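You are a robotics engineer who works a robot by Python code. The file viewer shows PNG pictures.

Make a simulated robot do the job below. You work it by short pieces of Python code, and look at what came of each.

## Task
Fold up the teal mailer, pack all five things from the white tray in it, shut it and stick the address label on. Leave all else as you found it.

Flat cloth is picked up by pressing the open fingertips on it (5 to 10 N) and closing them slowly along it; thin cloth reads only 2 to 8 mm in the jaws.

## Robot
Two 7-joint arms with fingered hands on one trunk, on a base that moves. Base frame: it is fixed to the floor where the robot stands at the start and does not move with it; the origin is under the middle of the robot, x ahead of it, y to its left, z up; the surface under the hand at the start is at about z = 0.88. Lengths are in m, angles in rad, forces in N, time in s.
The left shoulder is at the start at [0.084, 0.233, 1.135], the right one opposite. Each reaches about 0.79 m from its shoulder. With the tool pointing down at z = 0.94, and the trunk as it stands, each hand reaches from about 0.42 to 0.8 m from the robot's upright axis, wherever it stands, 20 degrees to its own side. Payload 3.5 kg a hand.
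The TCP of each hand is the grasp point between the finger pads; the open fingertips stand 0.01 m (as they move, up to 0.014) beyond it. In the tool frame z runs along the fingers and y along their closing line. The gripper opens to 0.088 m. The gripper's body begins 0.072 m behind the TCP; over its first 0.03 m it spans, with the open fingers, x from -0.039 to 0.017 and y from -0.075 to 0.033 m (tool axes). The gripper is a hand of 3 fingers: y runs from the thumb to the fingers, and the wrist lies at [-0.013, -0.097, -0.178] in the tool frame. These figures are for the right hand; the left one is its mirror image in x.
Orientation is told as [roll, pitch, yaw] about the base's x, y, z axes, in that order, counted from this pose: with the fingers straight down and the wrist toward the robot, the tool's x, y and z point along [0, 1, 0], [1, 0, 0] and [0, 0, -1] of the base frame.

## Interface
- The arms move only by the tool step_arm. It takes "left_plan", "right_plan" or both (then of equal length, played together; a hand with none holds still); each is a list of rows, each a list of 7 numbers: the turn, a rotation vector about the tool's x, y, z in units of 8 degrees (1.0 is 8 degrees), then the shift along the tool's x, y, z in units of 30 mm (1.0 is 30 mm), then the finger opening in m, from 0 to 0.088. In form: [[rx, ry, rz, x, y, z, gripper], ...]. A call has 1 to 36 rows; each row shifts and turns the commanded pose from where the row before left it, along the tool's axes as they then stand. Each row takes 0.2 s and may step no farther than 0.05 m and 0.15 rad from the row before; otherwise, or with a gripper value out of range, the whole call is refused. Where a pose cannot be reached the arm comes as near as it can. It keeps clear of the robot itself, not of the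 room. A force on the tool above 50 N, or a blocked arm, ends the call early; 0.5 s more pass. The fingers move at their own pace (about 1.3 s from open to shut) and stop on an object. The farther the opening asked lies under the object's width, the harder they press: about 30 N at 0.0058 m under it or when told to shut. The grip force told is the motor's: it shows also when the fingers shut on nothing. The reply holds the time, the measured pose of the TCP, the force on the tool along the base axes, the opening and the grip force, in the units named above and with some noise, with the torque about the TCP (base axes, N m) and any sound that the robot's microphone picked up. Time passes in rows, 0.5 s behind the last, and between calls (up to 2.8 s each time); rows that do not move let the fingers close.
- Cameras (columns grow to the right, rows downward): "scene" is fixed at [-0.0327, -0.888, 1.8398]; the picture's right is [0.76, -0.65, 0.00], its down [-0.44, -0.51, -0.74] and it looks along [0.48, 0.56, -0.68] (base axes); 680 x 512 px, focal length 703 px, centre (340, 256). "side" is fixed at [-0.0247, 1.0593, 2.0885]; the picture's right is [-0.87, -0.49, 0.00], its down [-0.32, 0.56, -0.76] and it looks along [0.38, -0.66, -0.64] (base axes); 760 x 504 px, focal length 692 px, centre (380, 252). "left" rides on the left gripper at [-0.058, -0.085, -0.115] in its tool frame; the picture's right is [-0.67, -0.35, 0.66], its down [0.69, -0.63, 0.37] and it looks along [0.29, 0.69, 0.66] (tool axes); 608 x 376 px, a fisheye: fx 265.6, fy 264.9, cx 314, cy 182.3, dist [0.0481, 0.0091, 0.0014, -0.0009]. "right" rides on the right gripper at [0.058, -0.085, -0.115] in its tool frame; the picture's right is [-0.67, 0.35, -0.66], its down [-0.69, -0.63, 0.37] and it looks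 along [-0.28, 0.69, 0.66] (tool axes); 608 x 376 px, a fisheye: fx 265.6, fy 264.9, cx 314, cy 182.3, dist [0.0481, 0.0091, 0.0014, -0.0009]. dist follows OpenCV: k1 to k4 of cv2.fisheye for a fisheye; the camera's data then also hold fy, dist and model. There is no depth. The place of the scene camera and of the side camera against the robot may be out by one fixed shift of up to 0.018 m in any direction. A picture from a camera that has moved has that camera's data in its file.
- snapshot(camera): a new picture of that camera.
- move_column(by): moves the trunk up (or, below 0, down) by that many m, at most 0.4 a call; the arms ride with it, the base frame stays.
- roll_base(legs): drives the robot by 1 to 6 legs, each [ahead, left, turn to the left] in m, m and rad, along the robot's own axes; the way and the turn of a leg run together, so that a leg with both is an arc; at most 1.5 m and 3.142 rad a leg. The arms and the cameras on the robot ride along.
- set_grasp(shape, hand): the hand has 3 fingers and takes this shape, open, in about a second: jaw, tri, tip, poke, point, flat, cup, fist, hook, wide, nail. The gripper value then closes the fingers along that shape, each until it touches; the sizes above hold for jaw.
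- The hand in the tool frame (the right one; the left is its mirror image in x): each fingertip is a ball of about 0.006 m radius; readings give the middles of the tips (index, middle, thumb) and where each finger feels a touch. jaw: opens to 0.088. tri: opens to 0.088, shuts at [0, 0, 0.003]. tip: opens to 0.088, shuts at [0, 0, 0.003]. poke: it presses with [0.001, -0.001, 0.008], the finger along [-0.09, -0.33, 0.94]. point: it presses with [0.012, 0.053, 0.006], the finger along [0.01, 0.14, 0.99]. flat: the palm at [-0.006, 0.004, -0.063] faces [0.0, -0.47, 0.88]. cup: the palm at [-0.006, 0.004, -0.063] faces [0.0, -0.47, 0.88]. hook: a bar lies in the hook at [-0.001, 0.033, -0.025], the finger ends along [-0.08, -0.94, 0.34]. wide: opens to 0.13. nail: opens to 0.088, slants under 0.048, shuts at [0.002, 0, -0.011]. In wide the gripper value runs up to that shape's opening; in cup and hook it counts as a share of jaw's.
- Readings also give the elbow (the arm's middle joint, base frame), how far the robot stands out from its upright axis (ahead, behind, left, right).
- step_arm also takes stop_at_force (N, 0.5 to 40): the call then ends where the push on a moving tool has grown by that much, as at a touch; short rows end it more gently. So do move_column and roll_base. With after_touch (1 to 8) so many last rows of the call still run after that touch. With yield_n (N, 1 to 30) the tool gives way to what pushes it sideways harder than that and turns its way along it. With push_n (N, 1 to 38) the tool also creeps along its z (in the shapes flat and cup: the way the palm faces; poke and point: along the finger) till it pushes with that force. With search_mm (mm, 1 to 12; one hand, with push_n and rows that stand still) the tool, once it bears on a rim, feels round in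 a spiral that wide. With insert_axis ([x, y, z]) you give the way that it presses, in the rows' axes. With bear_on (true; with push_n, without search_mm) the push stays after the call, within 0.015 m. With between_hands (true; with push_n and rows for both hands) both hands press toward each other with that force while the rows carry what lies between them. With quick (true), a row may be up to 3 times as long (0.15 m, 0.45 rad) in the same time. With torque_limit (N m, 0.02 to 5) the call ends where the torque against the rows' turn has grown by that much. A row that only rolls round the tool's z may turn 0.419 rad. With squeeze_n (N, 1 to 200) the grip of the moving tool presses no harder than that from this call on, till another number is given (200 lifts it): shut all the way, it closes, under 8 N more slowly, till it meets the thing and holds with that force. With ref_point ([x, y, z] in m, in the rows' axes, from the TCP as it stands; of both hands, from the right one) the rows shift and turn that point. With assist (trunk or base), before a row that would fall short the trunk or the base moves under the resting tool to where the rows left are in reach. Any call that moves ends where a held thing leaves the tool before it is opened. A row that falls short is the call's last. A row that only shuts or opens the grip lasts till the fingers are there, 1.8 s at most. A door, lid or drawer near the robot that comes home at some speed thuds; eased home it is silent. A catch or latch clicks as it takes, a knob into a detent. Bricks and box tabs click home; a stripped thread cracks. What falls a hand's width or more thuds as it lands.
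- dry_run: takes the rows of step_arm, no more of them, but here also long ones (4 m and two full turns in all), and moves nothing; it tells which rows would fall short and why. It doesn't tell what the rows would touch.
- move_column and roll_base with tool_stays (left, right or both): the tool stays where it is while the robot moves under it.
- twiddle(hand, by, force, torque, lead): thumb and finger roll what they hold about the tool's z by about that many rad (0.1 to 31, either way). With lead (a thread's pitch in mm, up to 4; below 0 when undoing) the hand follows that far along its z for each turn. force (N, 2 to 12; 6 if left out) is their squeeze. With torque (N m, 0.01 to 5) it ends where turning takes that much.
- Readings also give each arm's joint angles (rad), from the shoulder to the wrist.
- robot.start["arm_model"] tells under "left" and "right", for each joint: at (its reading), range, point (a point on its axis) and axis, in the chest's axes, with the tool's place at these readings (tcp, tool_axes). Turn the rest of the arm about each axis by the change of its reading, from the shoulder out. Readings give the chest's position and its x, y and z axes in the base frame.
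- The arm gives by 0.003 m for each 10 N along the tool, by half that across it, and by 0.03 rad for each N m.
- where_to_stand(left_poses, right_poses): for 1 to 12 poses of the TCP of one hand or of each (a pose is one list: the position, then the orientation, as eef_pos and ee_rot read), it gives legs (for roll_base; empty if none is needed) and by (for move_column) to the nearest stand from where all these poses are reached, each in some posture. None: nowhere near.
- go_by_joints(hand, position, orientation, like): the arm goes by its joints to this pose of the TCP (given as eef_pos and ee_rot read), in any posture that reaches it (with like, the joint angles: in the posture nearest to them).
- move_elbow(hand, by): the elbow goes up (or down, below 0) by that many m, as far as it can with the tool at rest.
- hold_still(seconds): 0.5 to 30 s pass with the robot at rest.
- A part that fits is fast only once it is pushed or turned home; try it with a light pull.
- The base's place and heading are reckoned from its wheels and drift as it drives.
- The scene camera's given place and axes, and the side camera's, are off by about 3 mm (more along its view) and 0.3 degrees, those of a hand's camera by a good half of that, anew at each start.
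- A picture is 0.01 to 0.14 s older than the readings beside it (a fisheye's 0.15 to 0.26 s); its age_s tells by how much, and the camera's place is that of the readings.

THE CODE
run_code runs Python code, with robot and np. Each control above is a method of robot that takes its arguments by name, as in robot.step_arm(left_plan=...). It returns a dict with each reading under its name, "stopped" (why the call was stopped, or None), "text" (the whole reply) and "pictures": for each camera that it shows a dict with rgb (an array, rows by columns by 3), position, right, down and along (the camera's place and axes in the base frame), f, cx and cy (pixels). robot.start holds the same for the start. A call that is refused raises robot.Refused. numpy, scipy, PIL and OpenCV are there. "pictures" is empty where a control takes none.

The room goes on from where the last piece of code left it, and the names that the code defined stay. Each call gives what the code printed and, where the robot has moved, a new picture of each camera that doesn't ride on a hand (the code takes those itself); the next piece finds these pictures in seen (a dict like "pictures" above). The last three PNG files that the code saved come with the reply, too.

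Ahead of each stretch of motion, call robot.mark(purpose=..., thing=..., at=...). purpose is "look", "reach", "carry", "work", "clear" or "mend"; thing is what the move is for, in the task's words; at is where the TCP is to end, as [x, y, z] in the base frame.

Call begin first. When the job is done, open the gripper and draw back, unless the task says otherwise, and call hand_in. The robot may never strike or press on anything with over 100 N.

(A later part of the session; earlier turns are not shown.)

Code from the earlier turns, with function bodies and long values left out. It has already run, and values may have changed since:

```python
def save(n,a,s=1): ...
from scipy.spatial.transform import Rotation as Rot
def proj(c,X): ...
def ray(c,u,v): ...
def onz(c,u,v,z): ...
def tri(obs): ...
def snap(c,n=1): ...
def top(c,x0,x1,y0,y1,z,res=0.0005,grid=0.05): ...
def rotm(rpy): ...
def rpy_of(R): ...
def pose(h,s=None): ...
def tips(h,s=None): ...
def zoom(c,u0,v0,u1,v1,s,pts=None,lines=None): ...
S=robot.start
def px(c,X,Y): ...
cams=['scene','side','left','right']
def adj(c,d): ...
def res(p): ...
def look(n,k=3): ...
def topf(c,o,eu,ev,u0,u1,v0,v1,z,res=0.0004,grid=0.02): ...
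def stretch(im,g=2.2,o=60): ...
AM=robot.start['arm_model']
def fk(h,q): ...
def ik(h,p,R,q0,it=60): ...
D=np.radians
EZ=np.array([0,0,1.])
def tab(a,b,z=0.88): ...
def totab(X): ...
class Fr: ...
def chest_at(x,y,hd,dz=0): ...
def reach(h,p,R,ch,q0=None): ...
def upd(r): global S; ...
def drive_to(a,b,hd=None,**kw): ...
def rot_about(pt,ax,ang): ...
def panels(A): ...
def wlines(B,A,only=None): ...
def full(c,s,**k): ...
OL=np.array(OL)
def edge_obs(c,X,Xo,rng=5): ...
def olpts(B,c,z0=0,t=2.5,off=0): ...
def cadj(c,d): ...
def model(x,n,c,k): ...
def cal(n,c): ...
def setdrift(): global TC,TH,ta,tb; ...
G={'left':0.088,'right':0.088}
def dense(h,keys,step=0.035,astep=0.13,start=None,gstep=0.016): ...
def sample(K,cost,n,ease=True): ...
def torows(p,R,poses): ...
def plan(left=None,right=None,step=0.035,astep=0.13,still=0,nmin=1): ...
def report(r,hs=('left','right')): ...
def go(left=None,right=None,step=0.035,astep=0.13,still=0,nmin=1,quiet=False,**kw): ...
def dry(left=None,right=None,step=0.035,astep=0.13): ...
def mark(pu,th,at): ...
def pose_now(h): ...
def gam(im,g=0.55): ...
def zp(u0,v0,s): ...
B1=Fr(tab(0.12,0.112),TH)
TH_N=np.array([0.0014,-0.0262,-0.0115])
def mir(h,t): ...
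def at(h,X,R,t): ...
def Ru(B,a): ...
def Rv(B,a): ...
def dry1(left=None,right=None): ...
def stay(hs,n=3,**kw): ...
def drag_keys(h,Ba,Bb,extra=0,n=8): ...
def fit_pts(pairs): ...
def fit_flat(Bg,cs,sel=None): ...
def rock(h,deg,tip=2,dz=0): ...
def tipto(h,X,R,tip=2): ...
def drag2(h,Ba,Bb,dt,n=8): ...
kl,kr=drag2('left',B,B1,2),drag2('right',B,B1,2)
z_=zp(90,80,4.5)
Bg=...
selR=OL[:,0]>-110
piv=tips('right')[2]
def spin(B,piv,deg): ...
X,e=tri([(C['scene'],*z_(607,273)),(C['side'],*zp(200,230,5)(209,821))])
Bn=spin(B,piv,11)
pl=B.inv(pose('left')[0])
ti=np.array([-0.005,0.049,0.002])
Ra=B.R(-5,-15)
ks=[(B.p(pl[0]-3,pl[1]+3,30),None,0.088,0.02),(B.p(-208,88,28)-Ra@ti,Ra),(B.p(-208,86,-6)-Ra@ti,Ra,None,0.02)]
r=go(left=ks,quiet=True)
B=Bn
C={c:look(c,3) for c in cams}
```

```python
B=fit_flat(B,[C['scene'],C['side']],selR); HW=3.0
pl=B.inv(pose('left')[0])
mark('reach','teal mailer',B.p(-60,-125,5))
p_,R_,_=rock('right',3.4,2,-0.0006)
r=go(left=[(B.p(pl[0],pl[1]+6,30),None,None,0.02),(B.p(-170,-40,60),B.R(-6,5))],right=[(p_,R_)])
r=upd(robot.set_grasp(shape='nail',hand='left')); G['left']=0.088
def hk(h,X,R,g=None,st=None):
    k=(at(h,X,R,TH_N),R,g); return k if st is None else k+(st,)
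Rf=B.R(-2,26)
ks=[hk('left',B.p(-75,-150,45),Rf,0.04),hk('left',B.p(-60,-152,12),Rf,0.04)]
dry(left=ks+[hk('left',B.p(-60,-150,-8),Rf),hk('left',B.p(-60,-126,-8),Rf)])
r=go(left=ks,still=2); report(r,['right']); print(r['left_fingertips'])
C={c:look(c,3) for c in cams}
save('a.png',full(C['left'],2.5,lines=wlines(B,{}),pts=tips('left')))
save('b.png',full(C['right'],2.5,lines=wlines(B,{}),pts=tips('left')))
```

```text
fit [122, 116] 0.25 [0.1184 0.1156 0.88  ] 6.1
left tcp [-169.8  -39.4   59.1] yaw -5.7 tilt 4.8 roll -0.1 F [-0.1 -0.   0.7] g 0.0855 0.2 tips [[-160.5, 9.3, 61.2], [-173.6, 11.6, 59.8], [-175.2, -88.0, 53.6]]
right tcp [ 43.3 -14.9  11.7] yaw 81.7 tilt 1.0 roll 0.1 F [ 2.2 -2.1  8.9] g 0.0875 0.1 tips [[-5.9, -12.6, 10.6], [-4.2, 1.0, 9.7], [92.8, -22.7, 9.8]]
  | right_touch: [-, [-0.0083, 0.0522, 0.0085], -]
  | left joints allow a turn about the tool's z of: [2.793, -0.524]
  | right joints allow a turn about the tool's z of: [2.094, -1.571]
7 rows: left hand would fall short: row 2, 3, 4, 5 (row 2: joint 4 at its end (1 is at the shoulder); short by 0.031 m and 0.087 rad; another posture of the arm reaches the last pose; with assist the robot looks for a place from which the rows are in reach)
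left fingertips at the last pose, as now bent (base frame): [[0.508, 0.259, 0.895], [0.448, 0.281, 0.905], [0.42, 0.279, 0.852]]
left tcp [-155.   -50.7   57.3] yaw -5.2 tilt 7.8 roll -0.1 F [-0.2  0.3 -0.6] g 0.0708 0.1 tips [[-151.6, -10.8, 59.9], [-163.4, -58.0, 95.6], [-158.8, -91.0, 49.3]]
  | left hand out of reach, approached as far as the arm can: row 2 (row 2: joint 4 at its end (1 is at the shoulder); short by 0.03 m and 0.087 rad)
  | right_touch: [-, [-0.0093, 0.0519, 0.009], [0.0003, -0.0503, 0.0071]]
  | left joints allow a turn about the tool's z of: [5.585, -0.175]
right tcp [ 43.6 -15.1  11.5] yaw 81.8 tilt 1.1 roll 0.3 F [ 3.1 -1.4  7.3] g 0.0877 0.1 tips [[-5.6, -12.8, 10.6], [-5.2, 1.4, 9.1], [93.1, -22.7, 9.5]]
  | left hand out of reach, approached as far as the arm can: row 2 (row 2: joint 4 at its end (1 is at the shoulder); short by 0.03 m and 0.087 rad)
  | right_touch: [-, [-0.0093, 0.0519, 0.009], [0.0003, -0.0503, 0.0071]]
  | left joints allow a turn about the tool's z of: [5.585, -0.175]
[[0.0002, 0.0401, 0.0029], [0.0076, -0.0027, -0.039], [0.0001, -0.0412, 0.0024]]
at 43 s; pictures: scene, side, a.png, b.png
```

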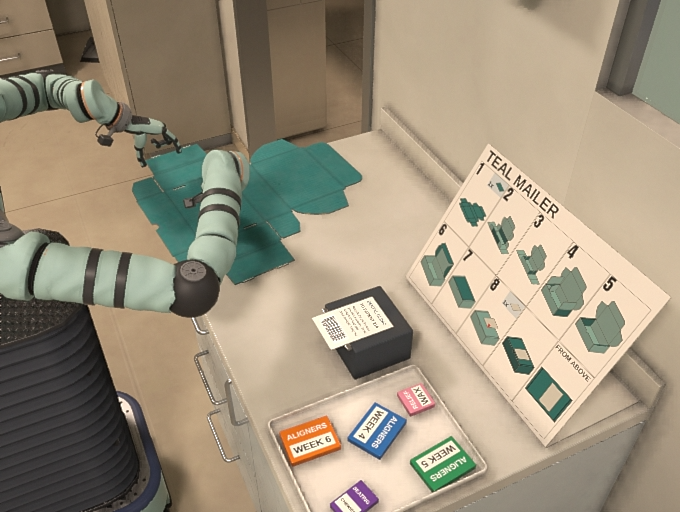

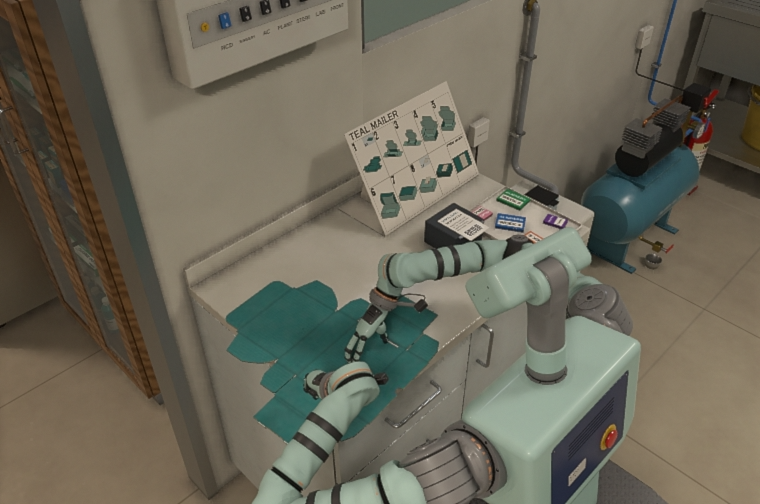

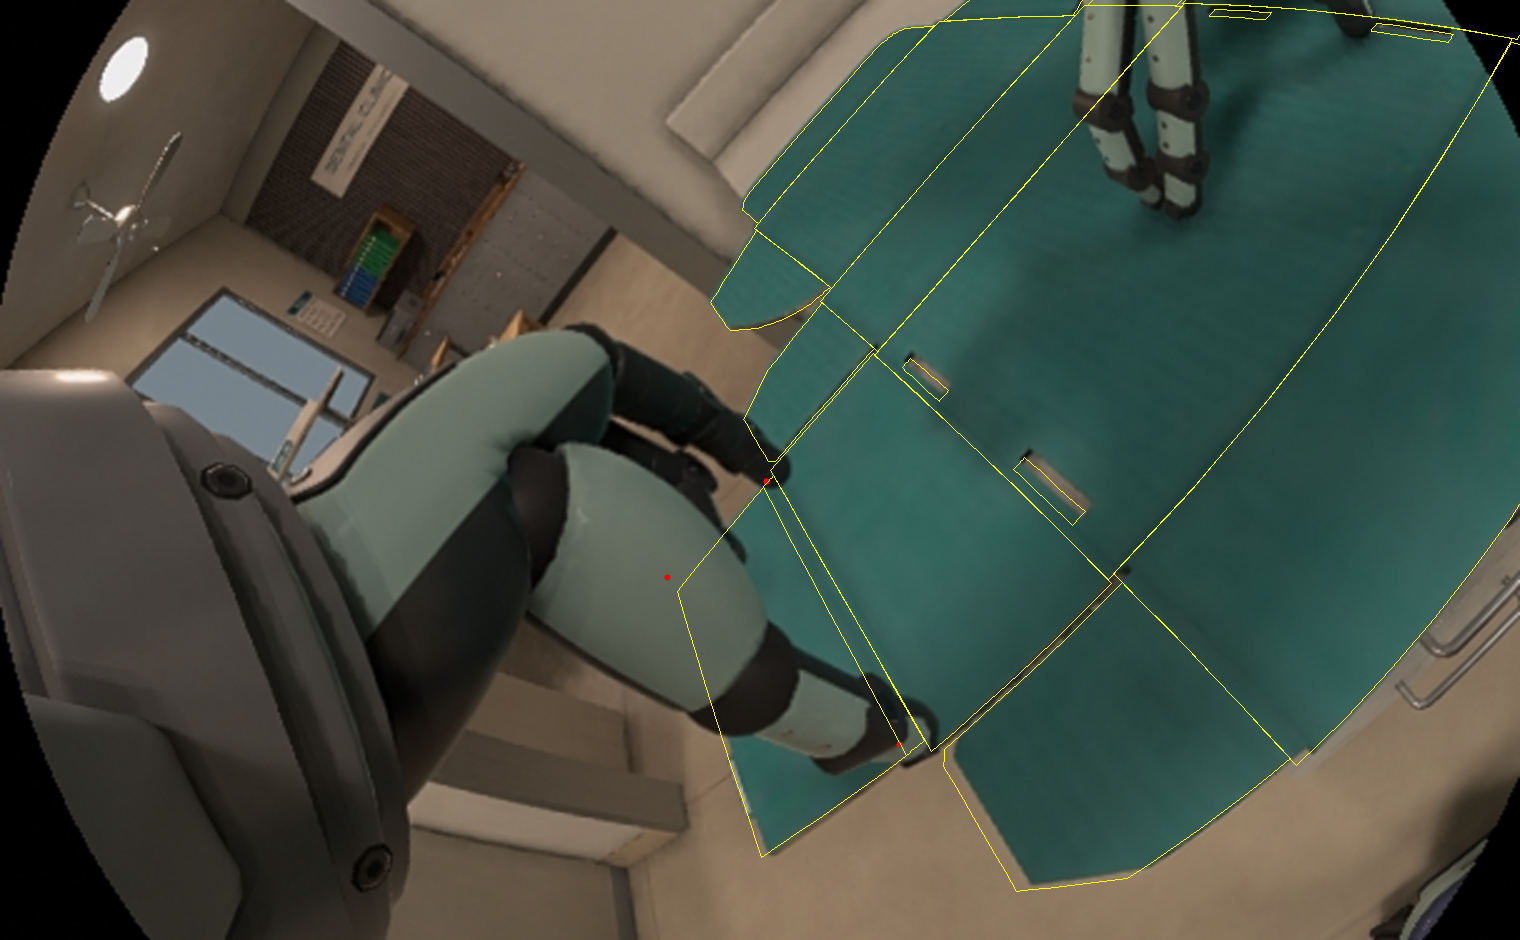

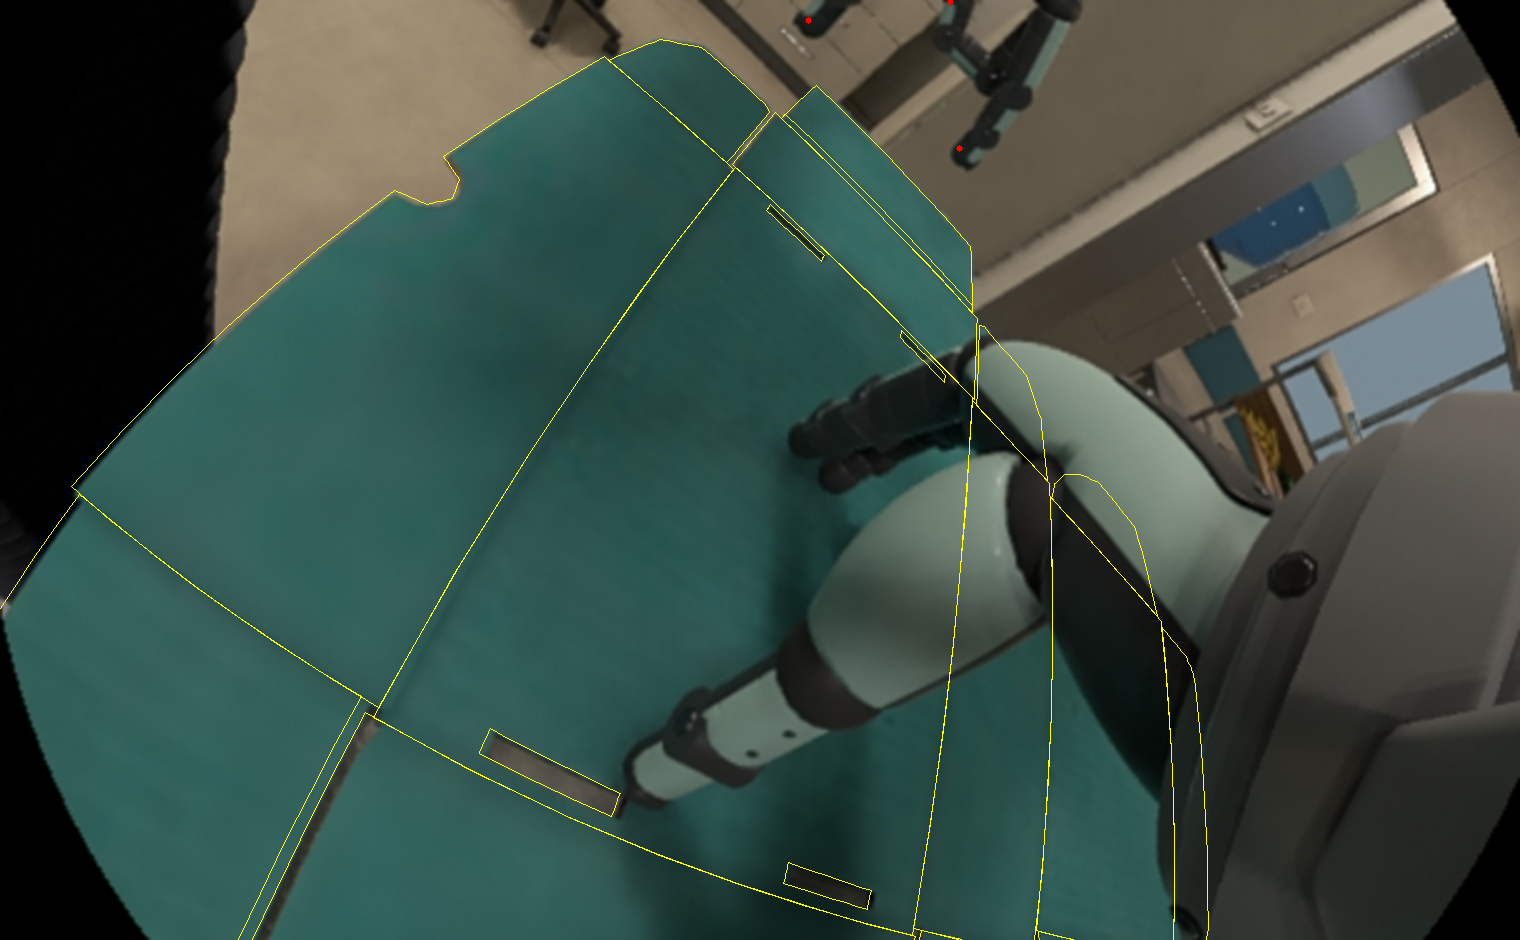

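```python
def wd(h,p,R,dz=0):
    cp=np.array(S['chest position']); cR=np.array(S['chest axes']).T
    sh=cp+cR@np.array(AM[h]['point'][1])+dz*EZ
    return np.linalg.norm(p+R@mir(h,[-0.013,-0.097,-0.178])-sh)
G['left']=S['left_grip_width']
for u in [-60,-45,-30]:
  for yaw in [-2,10,20]:
    Rf=B.R(yaw,26); print(u,yaw,[[round(wd('left',*hk('left',B.p(u,v,w),Rf)[:2],dz),3) for v,w in [(-150,20),(-150,-8),(-126,-8),(-110,45)]] for dz in (0,0.05)])
print(wd('left',*pose('left')),S['left_joint angles'])
def ok(left=None,right=None,step=0.035,astep=0.13):
    pl=plan(left,right,step,astep); t=robot.dry_run(**{k:v[:36] for k,v in pl.items()})['text']
    good=t.startswith('every row is in reach')
    if not good: print('DRY:',t)
    return good
def run(left=None,right=None,step=0.035,astep=0.13,**kw):
    if not ok(left,right,step,astep): raise RuntimeError('not in reach')
    return go(left,right,step,astep,**kw)
```

```text
-60 -2 [[np.float64(0.222), np.float64(0.238), np.float64(0.249), np.float64(0.233)], [np.float64(0.252), np.float64(0.271), np.float64(0.281), np.float64(0.256)]]
-60 10 [[np.float64(0.243), np.float64(0.257), np.float64(0.268), np.float64(0.252)], [np.float64(0.27), np.float64(0.288), np.float64(0.298), np.float64(0.274)]]
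-60 20 [[np.float64(0.263), np.float64(0.276), np.float64(0.286), np.float64(0.272)], [np.float64(0.288), np.float64(0.305), np.float64(0.315), np.float64(0.293)]]
-45 -2 [[np.float64(0.233), np.float64(0.248), np.float64(0.259), np.float64(0.243)], [np.float64(0.261), np.float64(0.28), np.float64(0.29), np.float64(0.266)]]
-45 10 [[np.float64(0.254), np.float64(0.268), np.float64(0.278), np.float64(0.264)], [np.float64(0.281), np.float64(0.298), np.float64(0.307), np.float64(0.285)]]
-45 20 [[np.float64(0.275), np.float64(0.288), np.float64(0.298), np.float64(0.284)], [np.float64(0.299), np.float64(0.316), np.float64(0.325), np.float64(0.304)]]
-30 -2 [[np.float64(0.244), np.float64(0.259), np.float64(0.269), np.float64(0.254)], [np.float64(0.271), np.float64(0.289), np.float64(0.299), np.float64(0.276)]]
-30 10 [[np.float64(0.266), np.float64(0.28), np.float64(0.289), np.float64(0.275)], [np.float64(0.292), np.float64(0.308), np.float64(0.317), np.float64(0.295)]]
-30 20 [[np.float64(0.287), np.float64(0.3), np.float64(0.309), np.float64(0.296)], [np.float64(0.311), np.float64(0.327), np.float64(0.335), np.float64(0.315)]]
0.23220002217085234 [0.813, 1.04, -0.583, 2.515, 1.356, -2.157, 1.991]
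at 43 s; pictures: none, as the robot has not moved
```

```python
Rf=B.R(12,26)
ks=[hk('left',B.p(-85,-85,50),B.R(6,10),0.055),hk('left',B.p(-55,-145,35),B.R(12,22),0.04),hk('left',B.p(-52,-152,10),Rf,0.04)]
mark('reach','teal mailer',ks[-1][0])
r=run(left=ks,still=2); print(r['left_fingertips'])
C={c:look(c,3) for c in cams}
save('a.png',full(C['left'],2.5,lines=wlines(B,{}),pts=tips('left')))
save('b.png',gam(zoom(C['right'],100,0,400,190,5,lines=wlines(B,{}),pts=tips('left'))))
```

```text
DRY: left hand would fall short: row 4, 5, 6 (row 4: joint 7 at its end (1 is at the shoulder); short by 0.029 m and 0.105 rad; another posture of the arm reaches the last pose; with assist the robot looks for a place from which the rows are in reach)
left fingertips at the last pose, as now bent (base frame): [[0.473, 0.275, 0.908], [0.416, 0.281, 0.927], [0.4, 0.272, 0.873]]
Traceback (most recent call last):
  File "code34", line 5, in <module>
    r=run(left=ks,still=2); print(r['left_fingertips'])
  File "code33", line 17, in run
    if not ok(left,right,step,astep): raise RuntimeError('not in reach')
                                      ^^^^^^^^^^^^^^^^^^^^^^^^^^^^^^^^^^
RuntimeError: not in reach
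at 43 s; pictures: scene, side
```

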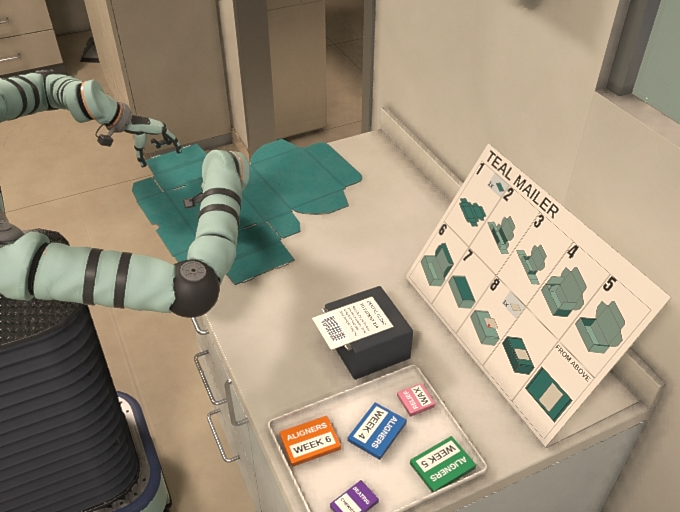

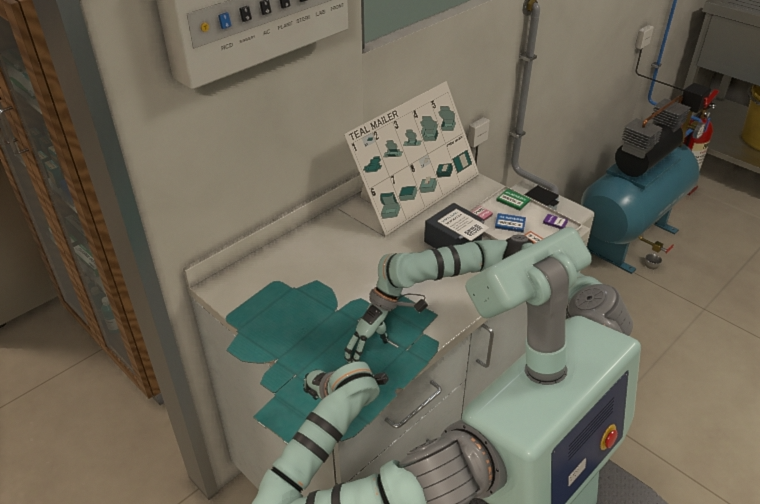

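```python
def front_keys(u,yaw,tilt,th1=110,roll=0):
    Rf=B.R(yaw,tilt,roll)
    ks=[hk('left',B.p((u-120)/2,-80,45),B.R(yaw/2-2,10,roll/2),0.055),hk('left',B.p(u,-140,26),B.R(yaw,tilt-4,roll),0.04),hk('left',B.p(u,-149,10),Rf,0.04)]
    k2=[hk('left',B.p(u,-148,-7),Rf),hk('left',B.p(u,-127,-7),Rf)]
    for th in np.linspace(12,th1,8):
        t=D(th); k2.append(hk('left',B.p(u,-71.5-54*np.cos(t)-7.5*np.sin(t),3+54*np.sin(t)-7.5*np.cos(t)),B.R(yaw,tilt*(1-th/130),roll)))
    return ks,k2
for u in [-55,-35,-20]:
  for yaw in [-15,-5,5]:
    for tilt,roll in [(22,0),(22,-15),(22,15)]:
      ks,k2=front_keys(u,yaw,tilt,roll=roll)
      t=robot.dry_run(**plan(left=ks+k2,step=0.02))['text'].split('\n')[0]
      print(u,yaw,tilt,roll,t[:150])
```

```text
-55 -15 22 0 left hand would fall short: row 7, 8, 9, 13 (row 7: joint 4 at its end (1 is at the shoulder); short by 0.018 m and 0.035 rad; another posture of the 
-55 -15 22 -15 left hand would fall short: row 7, 8, 9 (row 7: joint 4 at its end (1 is at the shoulder); short by 0.018 m and 0.052 rad; another posture of the arm 
-55 -15 22 15 left hand would fall short: row 8, 9 (row 8: joint 4, 6, 7 at its end (1 is at the shoulder); short by 0.013 m and 0.035 rad; another posture of the a
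-55 -5 22 0 left hand would fall short: row 8, 13 (row 8: the arm would meet the robot's body; short by 0.018 m and 0.052 rad; another posture of the arm reaches 
-55 -5 22 -15 left hand would fall short: row 6, 7, 8, 9 (row 6: joint 4 at its end (1 is at the shoulder); short by 0.016 m and 0.052 rad; another posture of the a
-55 -5 22 15 left hand would fall short: row 7, 8, 9 (row 7: joint 7 at its end (1 is at the shoulder); short by 0.017 m and 0.052 rad; another posture of the arm 
-55 5 22 0 left hand would fall short: row 7, 8 (row 7: joint 4, 6, 7 at its end (1 is at the shoulder); short by 0.021 m and 0.052 rad; another posture of the a
-55 5 22 -15 left hand would fall short: row 6, 7, 8 (row 6: joint 4 at its end (1 is at the shoulder); short by 0.015 m and 0.035 rad; another posture of the arm 
-55 5 22 15 left hand would fall short: row 6, 7, 8, 9 (row 6: joint 7 at its end (1 is at the shoulder); short by 0.016 m and 0.052 rad; another posture of the a
-35 -15 22 0 left hand would fall short: row 9 (row 9: the arm would meet the robot's body; short by 0.006 m and 0.017 rad; another posture of the arm reaches the 
-35 -15 22 -15 left hand would fall short: row 8, 9, 10 (row 8: joint 4 at its end (1 is at the shoulder); short by 0.019 m and 0.052 rad; another posture of the arm
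-35 -15 22 15 left hand would fall short: row 9 (row 9: joint 6, 7 at its end (1 is at the shoulder); short by 0.018 m and 0.07 rad; another posture of the arm reac
-35 -5 22 0 left hand would fall short: row 9 (row 9: joint 4, 6, 7 at its end (1 is at the shoulder); short by 0.01 m and 0.035 rad; another posture of the arm r
-35 -5 22 -15 left hand would fall short: row 8, 9, 14 (row 8: joint 4 at its end (1 is at the shoulder); short by 0.02 m and 0.052 rad; another posture of the arm 
-35 -5 22 15 left hand would fall short: row 7, 8, 9, 10 (row 7: joint 7 at its end (1 is at the shoulder); short by 0.005 m and 0.017 rad; another posture of the 
-35 5 22 0 left hand would fall short: row 7, 8, 9 (row 7: joint 6, 7 at its end (1 is at the shoulder); short by 0.011 m and 0.017 rad; another posture of the a
-35 5 22 -15 left hand would fall short: row 8, 9 (row 8: the arm would meet the robot's body; short by 0.009 m and 0.017 rad; another posture of the arm reaches t
-35 5 22 15 left hand would fall short: row 7, 8, 9, 10 (row 7: joint 7 at its end (1 is at the shoulder); short by 0.018 m and 0.052 rad; another posture of the 
-20 -15 22 0 every row is in reach
-20 -15 22 -15 left hand would fall short: row 9, 10 (row 9: the arm would meet the robot's body; short by 0.004 m and 0.017 rad; another posture of the arm reaches 
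-20 -15 22 15 left hand would fall short: row 9, 10, 11 (row 9: joint 7 at its end (1 is at the shoulder); short by 0.005 m and 0.017 rad; another posture of the ar
-20 -5 22 0 left hand would fall short: row 10 (row 10: joint 6, 7 at its end (1 is at the shoulder); short by 0.018 m and 0.07 rad; another posture of the arm re
-20 -5 22 -15 left hand would fall short: row 10 (row 10: the arm would meet the robot's body; short by 0.014 m and 0.052 rad; another posture of the arm reaches th
-20 -5 22 15 left hand would fall short: row 8, 9, 10 (row 8: joint 7 at its end (1 is at the shoulder); short by 0.019 m and 0.052 rad; another posture of the arm
-20 5 22 0 left hand would fall short: row 7, 8, 9 (row 7: joint 7 at its end (1 is at the shoulder); short by 0.009 m and 0.017 rad; another posture of the arm 
-20 5 22 -15 every row is in reach
-20 5 22 15 left hand would fall short: row 7, 8, 9, 10 (row 7: joint 7 at its end (1 is at the shoulder); short by 0.016 m and 0.052 rad; another posture of the
at 43 s; pictures: scene, side
```

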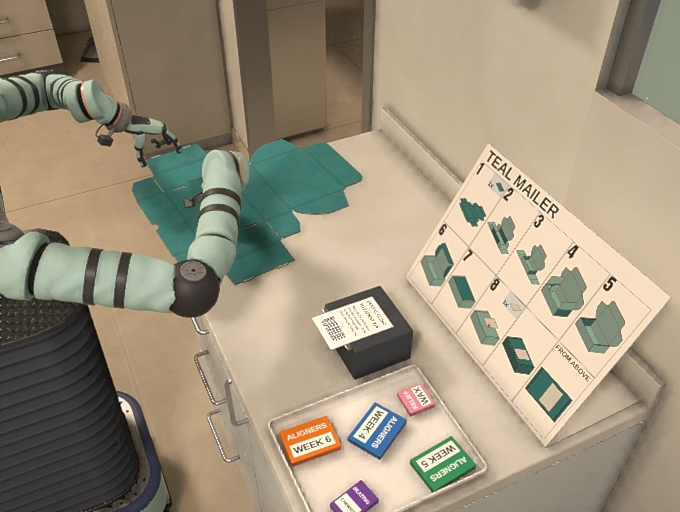

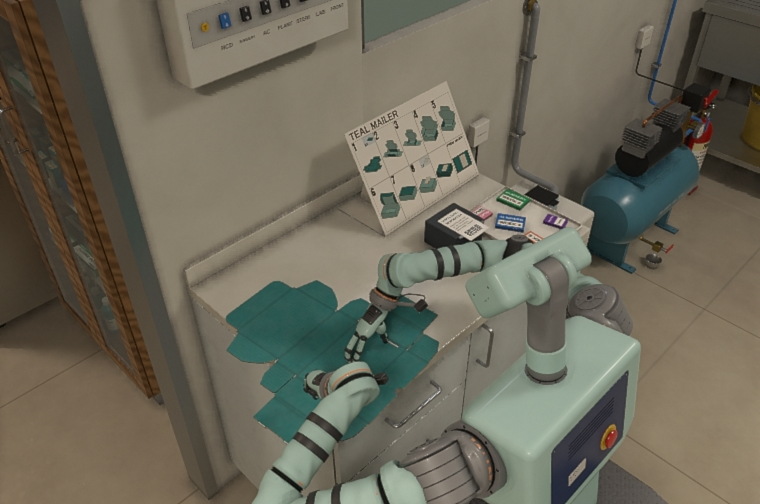

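```python
mark('reach','teal mailer',pose('left')[0])
r=upd(robot.move_column(by=0.07,tool_stays='both')); report(r); print(r['chest position'],r['left_joint angles'])
for u in [-55,-40]:
  for yaw in [-15,-5,5]:
      ks,k2=front_keys(u,yaw,24)
      t=robot.dry_run(**plan(left=ks+k2,step=0.02))['text'].split('\n')[0]
      print(u,yaw,t[:150])
```

```text
left tcp [-155.2  -51.    57.3] yaw -5.2 tilt 7.8 roll 0.0 F [ 0.5 -0.2  0.7] g 0.0695 0.0 tips [[-151.0, -11.7, 60.7], [-163.6, -58.6, 95.6], [-158.5, -91.8, 51.4]]
right tcp [ 43.8 -12.6  11.2] yaw 81.8 tilt 1.3 roll 0.3 F [ 1.5 -0.5  8.1] g 0.0835 0.0 tips [[-5.4, -10.4, 10.4], [-6.1, 3.5, 9.3], [93.3, -20.2, 9.1]]
  | right_touch: [-, [-0.0083, 0.0544, 0.0088], [0.0001, -0.0509, 0.0079]]
[0.0601, 0.2938, 1.1931] [0.604, 0.949, -0.71, 2.358, 0.963, -1.873, 1.77]
-55 -15 every row is in reach
-55 -5 every row is in reach
-55 5 every row is in reach
-40 -15 every row is in reach
-40 -5 every row is in reach
-40 5 every row is in reach
at 45 s; pictures: scene, side
```

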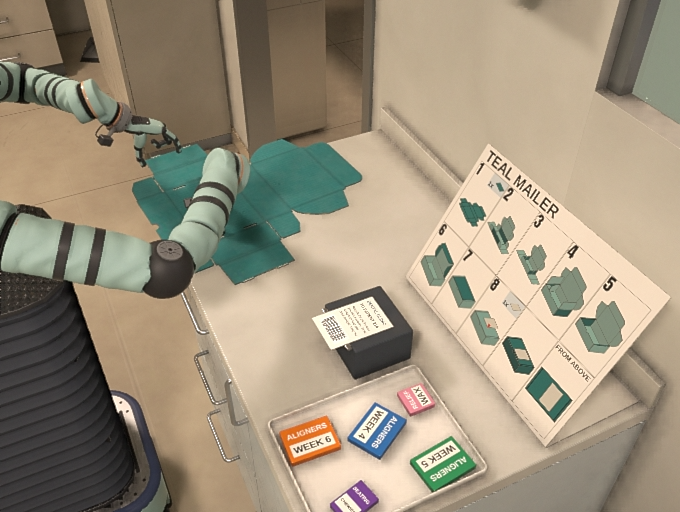

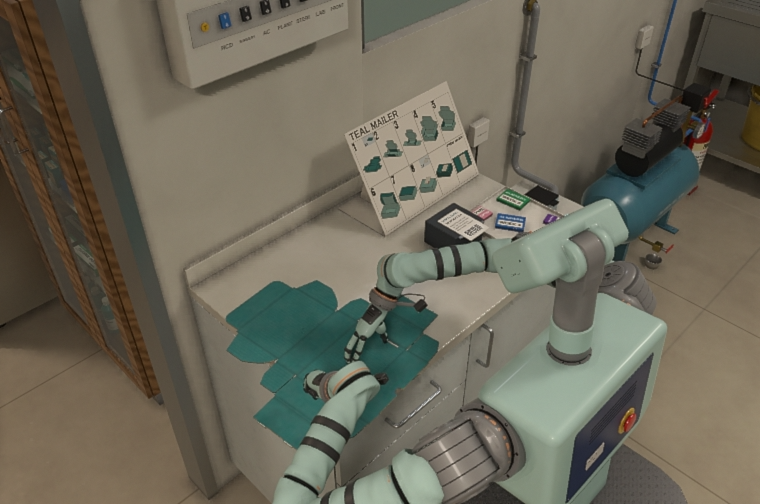

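```python
ks,k2=front_keys(-55,-3,26)
mark('reach','teal mailer',k2[1][0])
r=run(left=ks+[k2[0]+(0.02,)],still=1); print(r['left_fingertips'])
C={c:look(c,3) for c in cams}
save('a.png',full(C['left'],2.5,lines=wlines(B,{}),pts=tips('left')))
save('b.png',gam(zoom(C['right'],100,0,400,190,5,lines=wlines(B,{}),pts=tips('left'))))
```

```text
left tcp [ -54.8 -119.9   -4.5] yaw -3.0 tilt 26.2 roll 0.3 F [-0.3 -0.2 -0.9] g 0.04 0.0 tips [[-53.5, -101.9, 15.9], [-63.4, -139.6, 29.2], [-55.0, -148.5, -5.6]]
  | right_touch: [-, [-0.0094, 0.053, 0.0095], [0.0005, -0.051, 0.0076]]
  | left joints allow a turn about the tool's z of: [3.142, -1.047]
[[-0.0004, 0.0252, -0.0103], [0.0077, -0.0031, -0.0391], [-0.0013, -0.0261, -0.0116]]
at 47 s; pictures: scene, side, a.png, b.png
```

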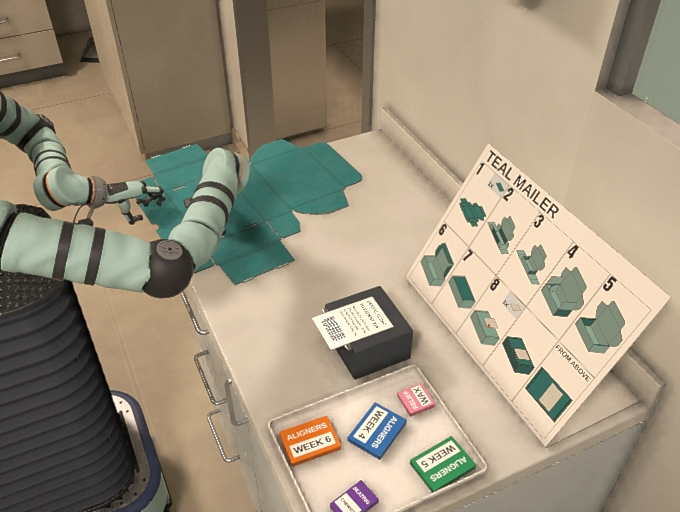

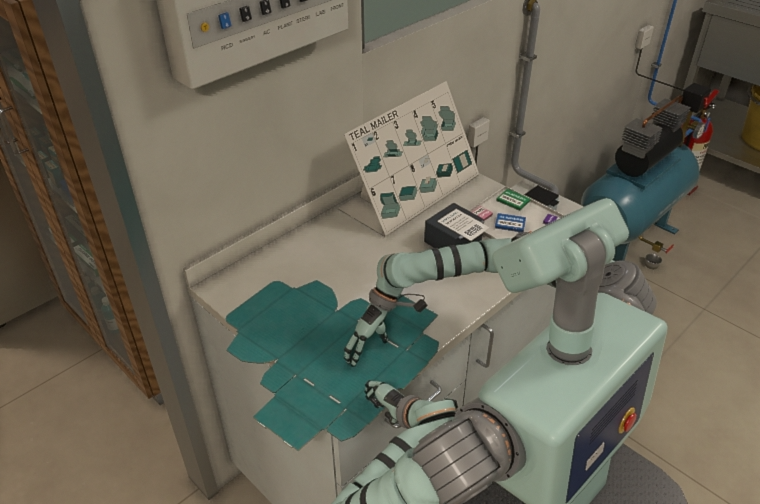

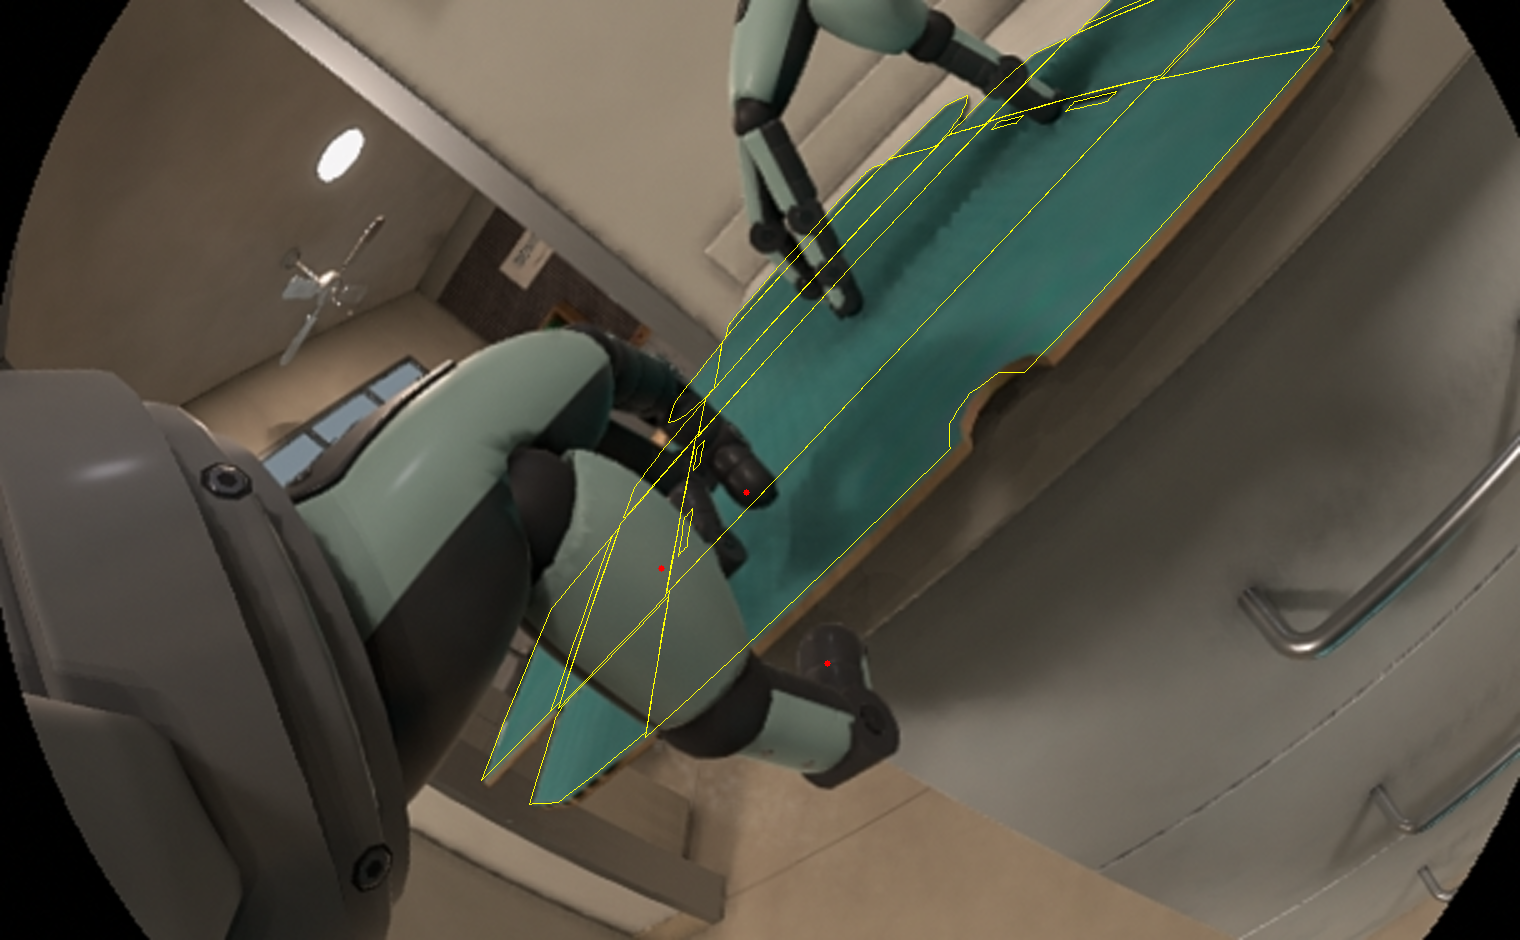

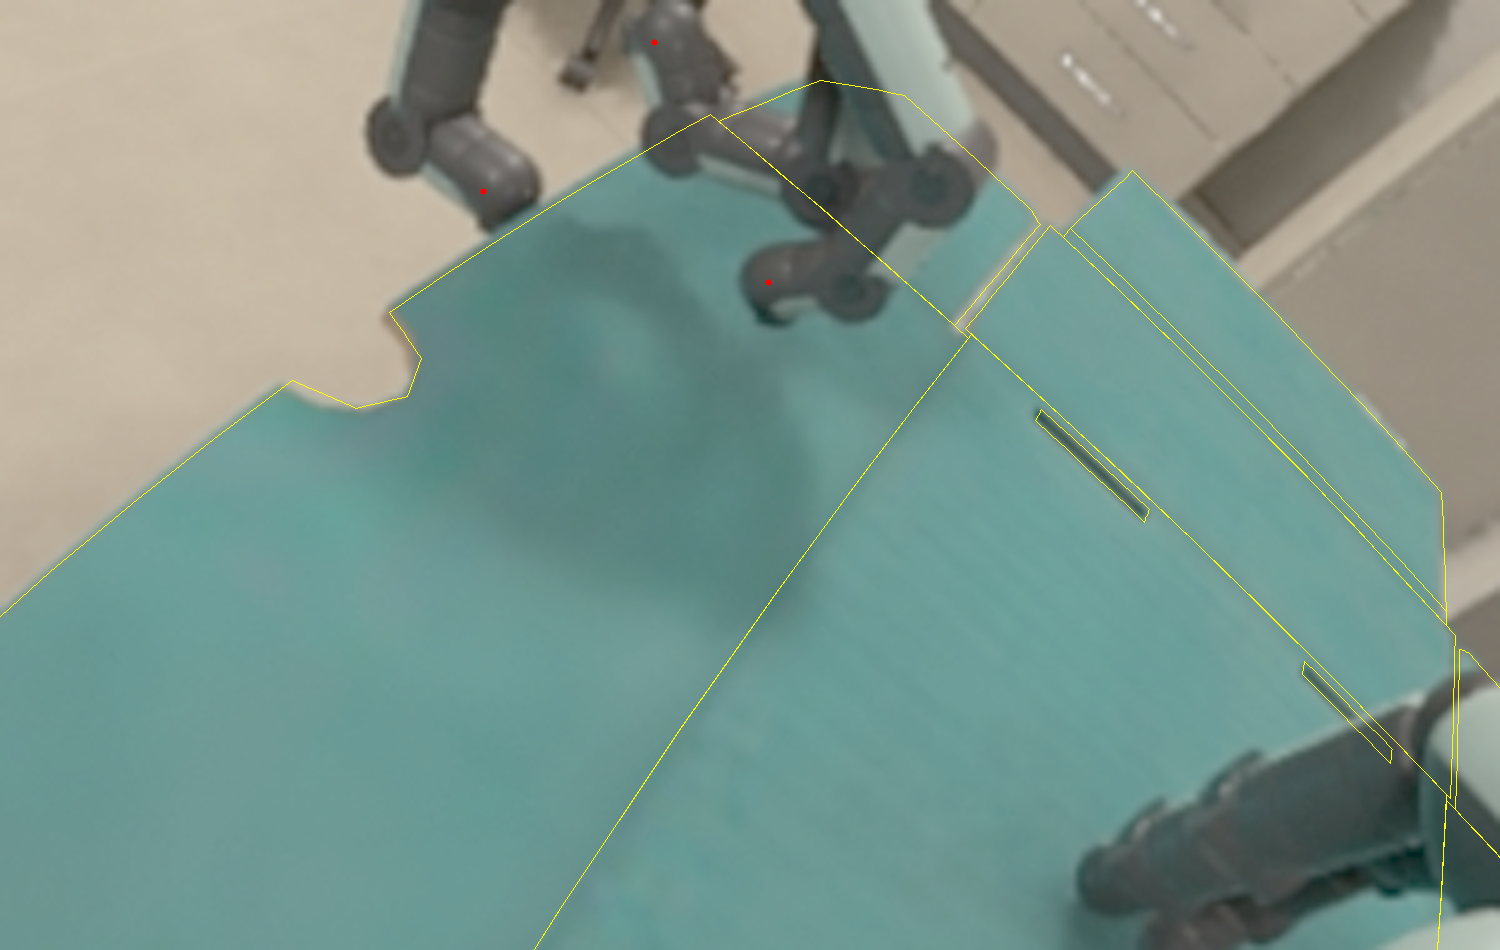

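```python
def front_arc(ths,u=-55,yaw=-3,tilt=26,rr=54,off=8):
    out=[]
    for th in ths:
        t=D(th); out.append(hk('left',B.p(u,-71.5-rr*np.cos(t)-off*np.sin(t),2+rr*np.sin(t)-off*np.cos(t)),B.R(yaw,tilt*(1-th/150))))
    return out
Rf=B.R(-3,26)
ks=[hk('left',B.p(-55,-143,-9),Rf),hk('left',B.p(-55,-127,-8),Rf)]+front_arc(np.linspace(12,110,9))
mark('work','teal mailer',ks[-1][0])
r=run(left=ks,step=0.013,still=3); report(r,['right'])
def show(A=None,a=('left',2.5),b=('right',2.5),c=None,pts=None,k=3):
    global C
    C={n:look(n,k) for n in cams}; L=wlines(B,A) if A is not None else None
    for nm,sp in zip('abc',(a,b,c)):
        if sp is None: continue
        if len(sp)==2: im=full(C[sp[0]],sp[1],lines=L,pts=pts)
        else: im=zoom(C[sp[0]],*sp[1:],lines=L,pts=pts)
        save(nm+'.png',gam(im,0.7))
SIDE=('side',200,230,470,470,5); SCN=('scene',100,40,400,310,4.5)
show({'F':110},c=SIDE)
```

```text
left tcp [-54.8 -34.   48.3] yaw -3.0 tilt 6.9 roll -0.1 F [-1.3 -2.5  1.4] g 0.0413 0.0 tips [[-53.2, -9.5, 62.0], [-63.0, -41.3, 86.7], [-53.8, -62.4, 56.6]]
  | left_mean force: [-3.1, 1.42, 0.57]
  | left_touch: [-, -, [-0.0009, -0.0213, -0.0062]]
  | right_mean force: [1.03, -0.33, 7.44]
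  | right_touch: [-, [-0.0093, 0.049, 0.0106], -]
  | left joints allow a turn about the tool's z of: [5.585, -0.873]
right tcp [ 43.5 -14.7  12.2] yaw 81.7 tilt 1.3 roll 0.2 F [1.7 0.1 8.5] g 0.0821 0.1 tips [[-5.7, -12.3, 11.4], [-3.1, 1.3, 9.3], [93.1, -21.7, 9.6]]
  | left_mean force: [-3.1, 1.42, 0.57]
  | left_touch: [-, -, [-0.0009, -0.0213, -0.0062]]
  | right_mean force: [1.03, -0.33, 7.44]
  | right_touch: [-, [-0.0093, 0.049, 0.0106], -]
  | left joints allow a turn about the tool's z of: [5.585, -0.873]
at 52 s; pictures: scene, side, a.png, b.png, c.png
```

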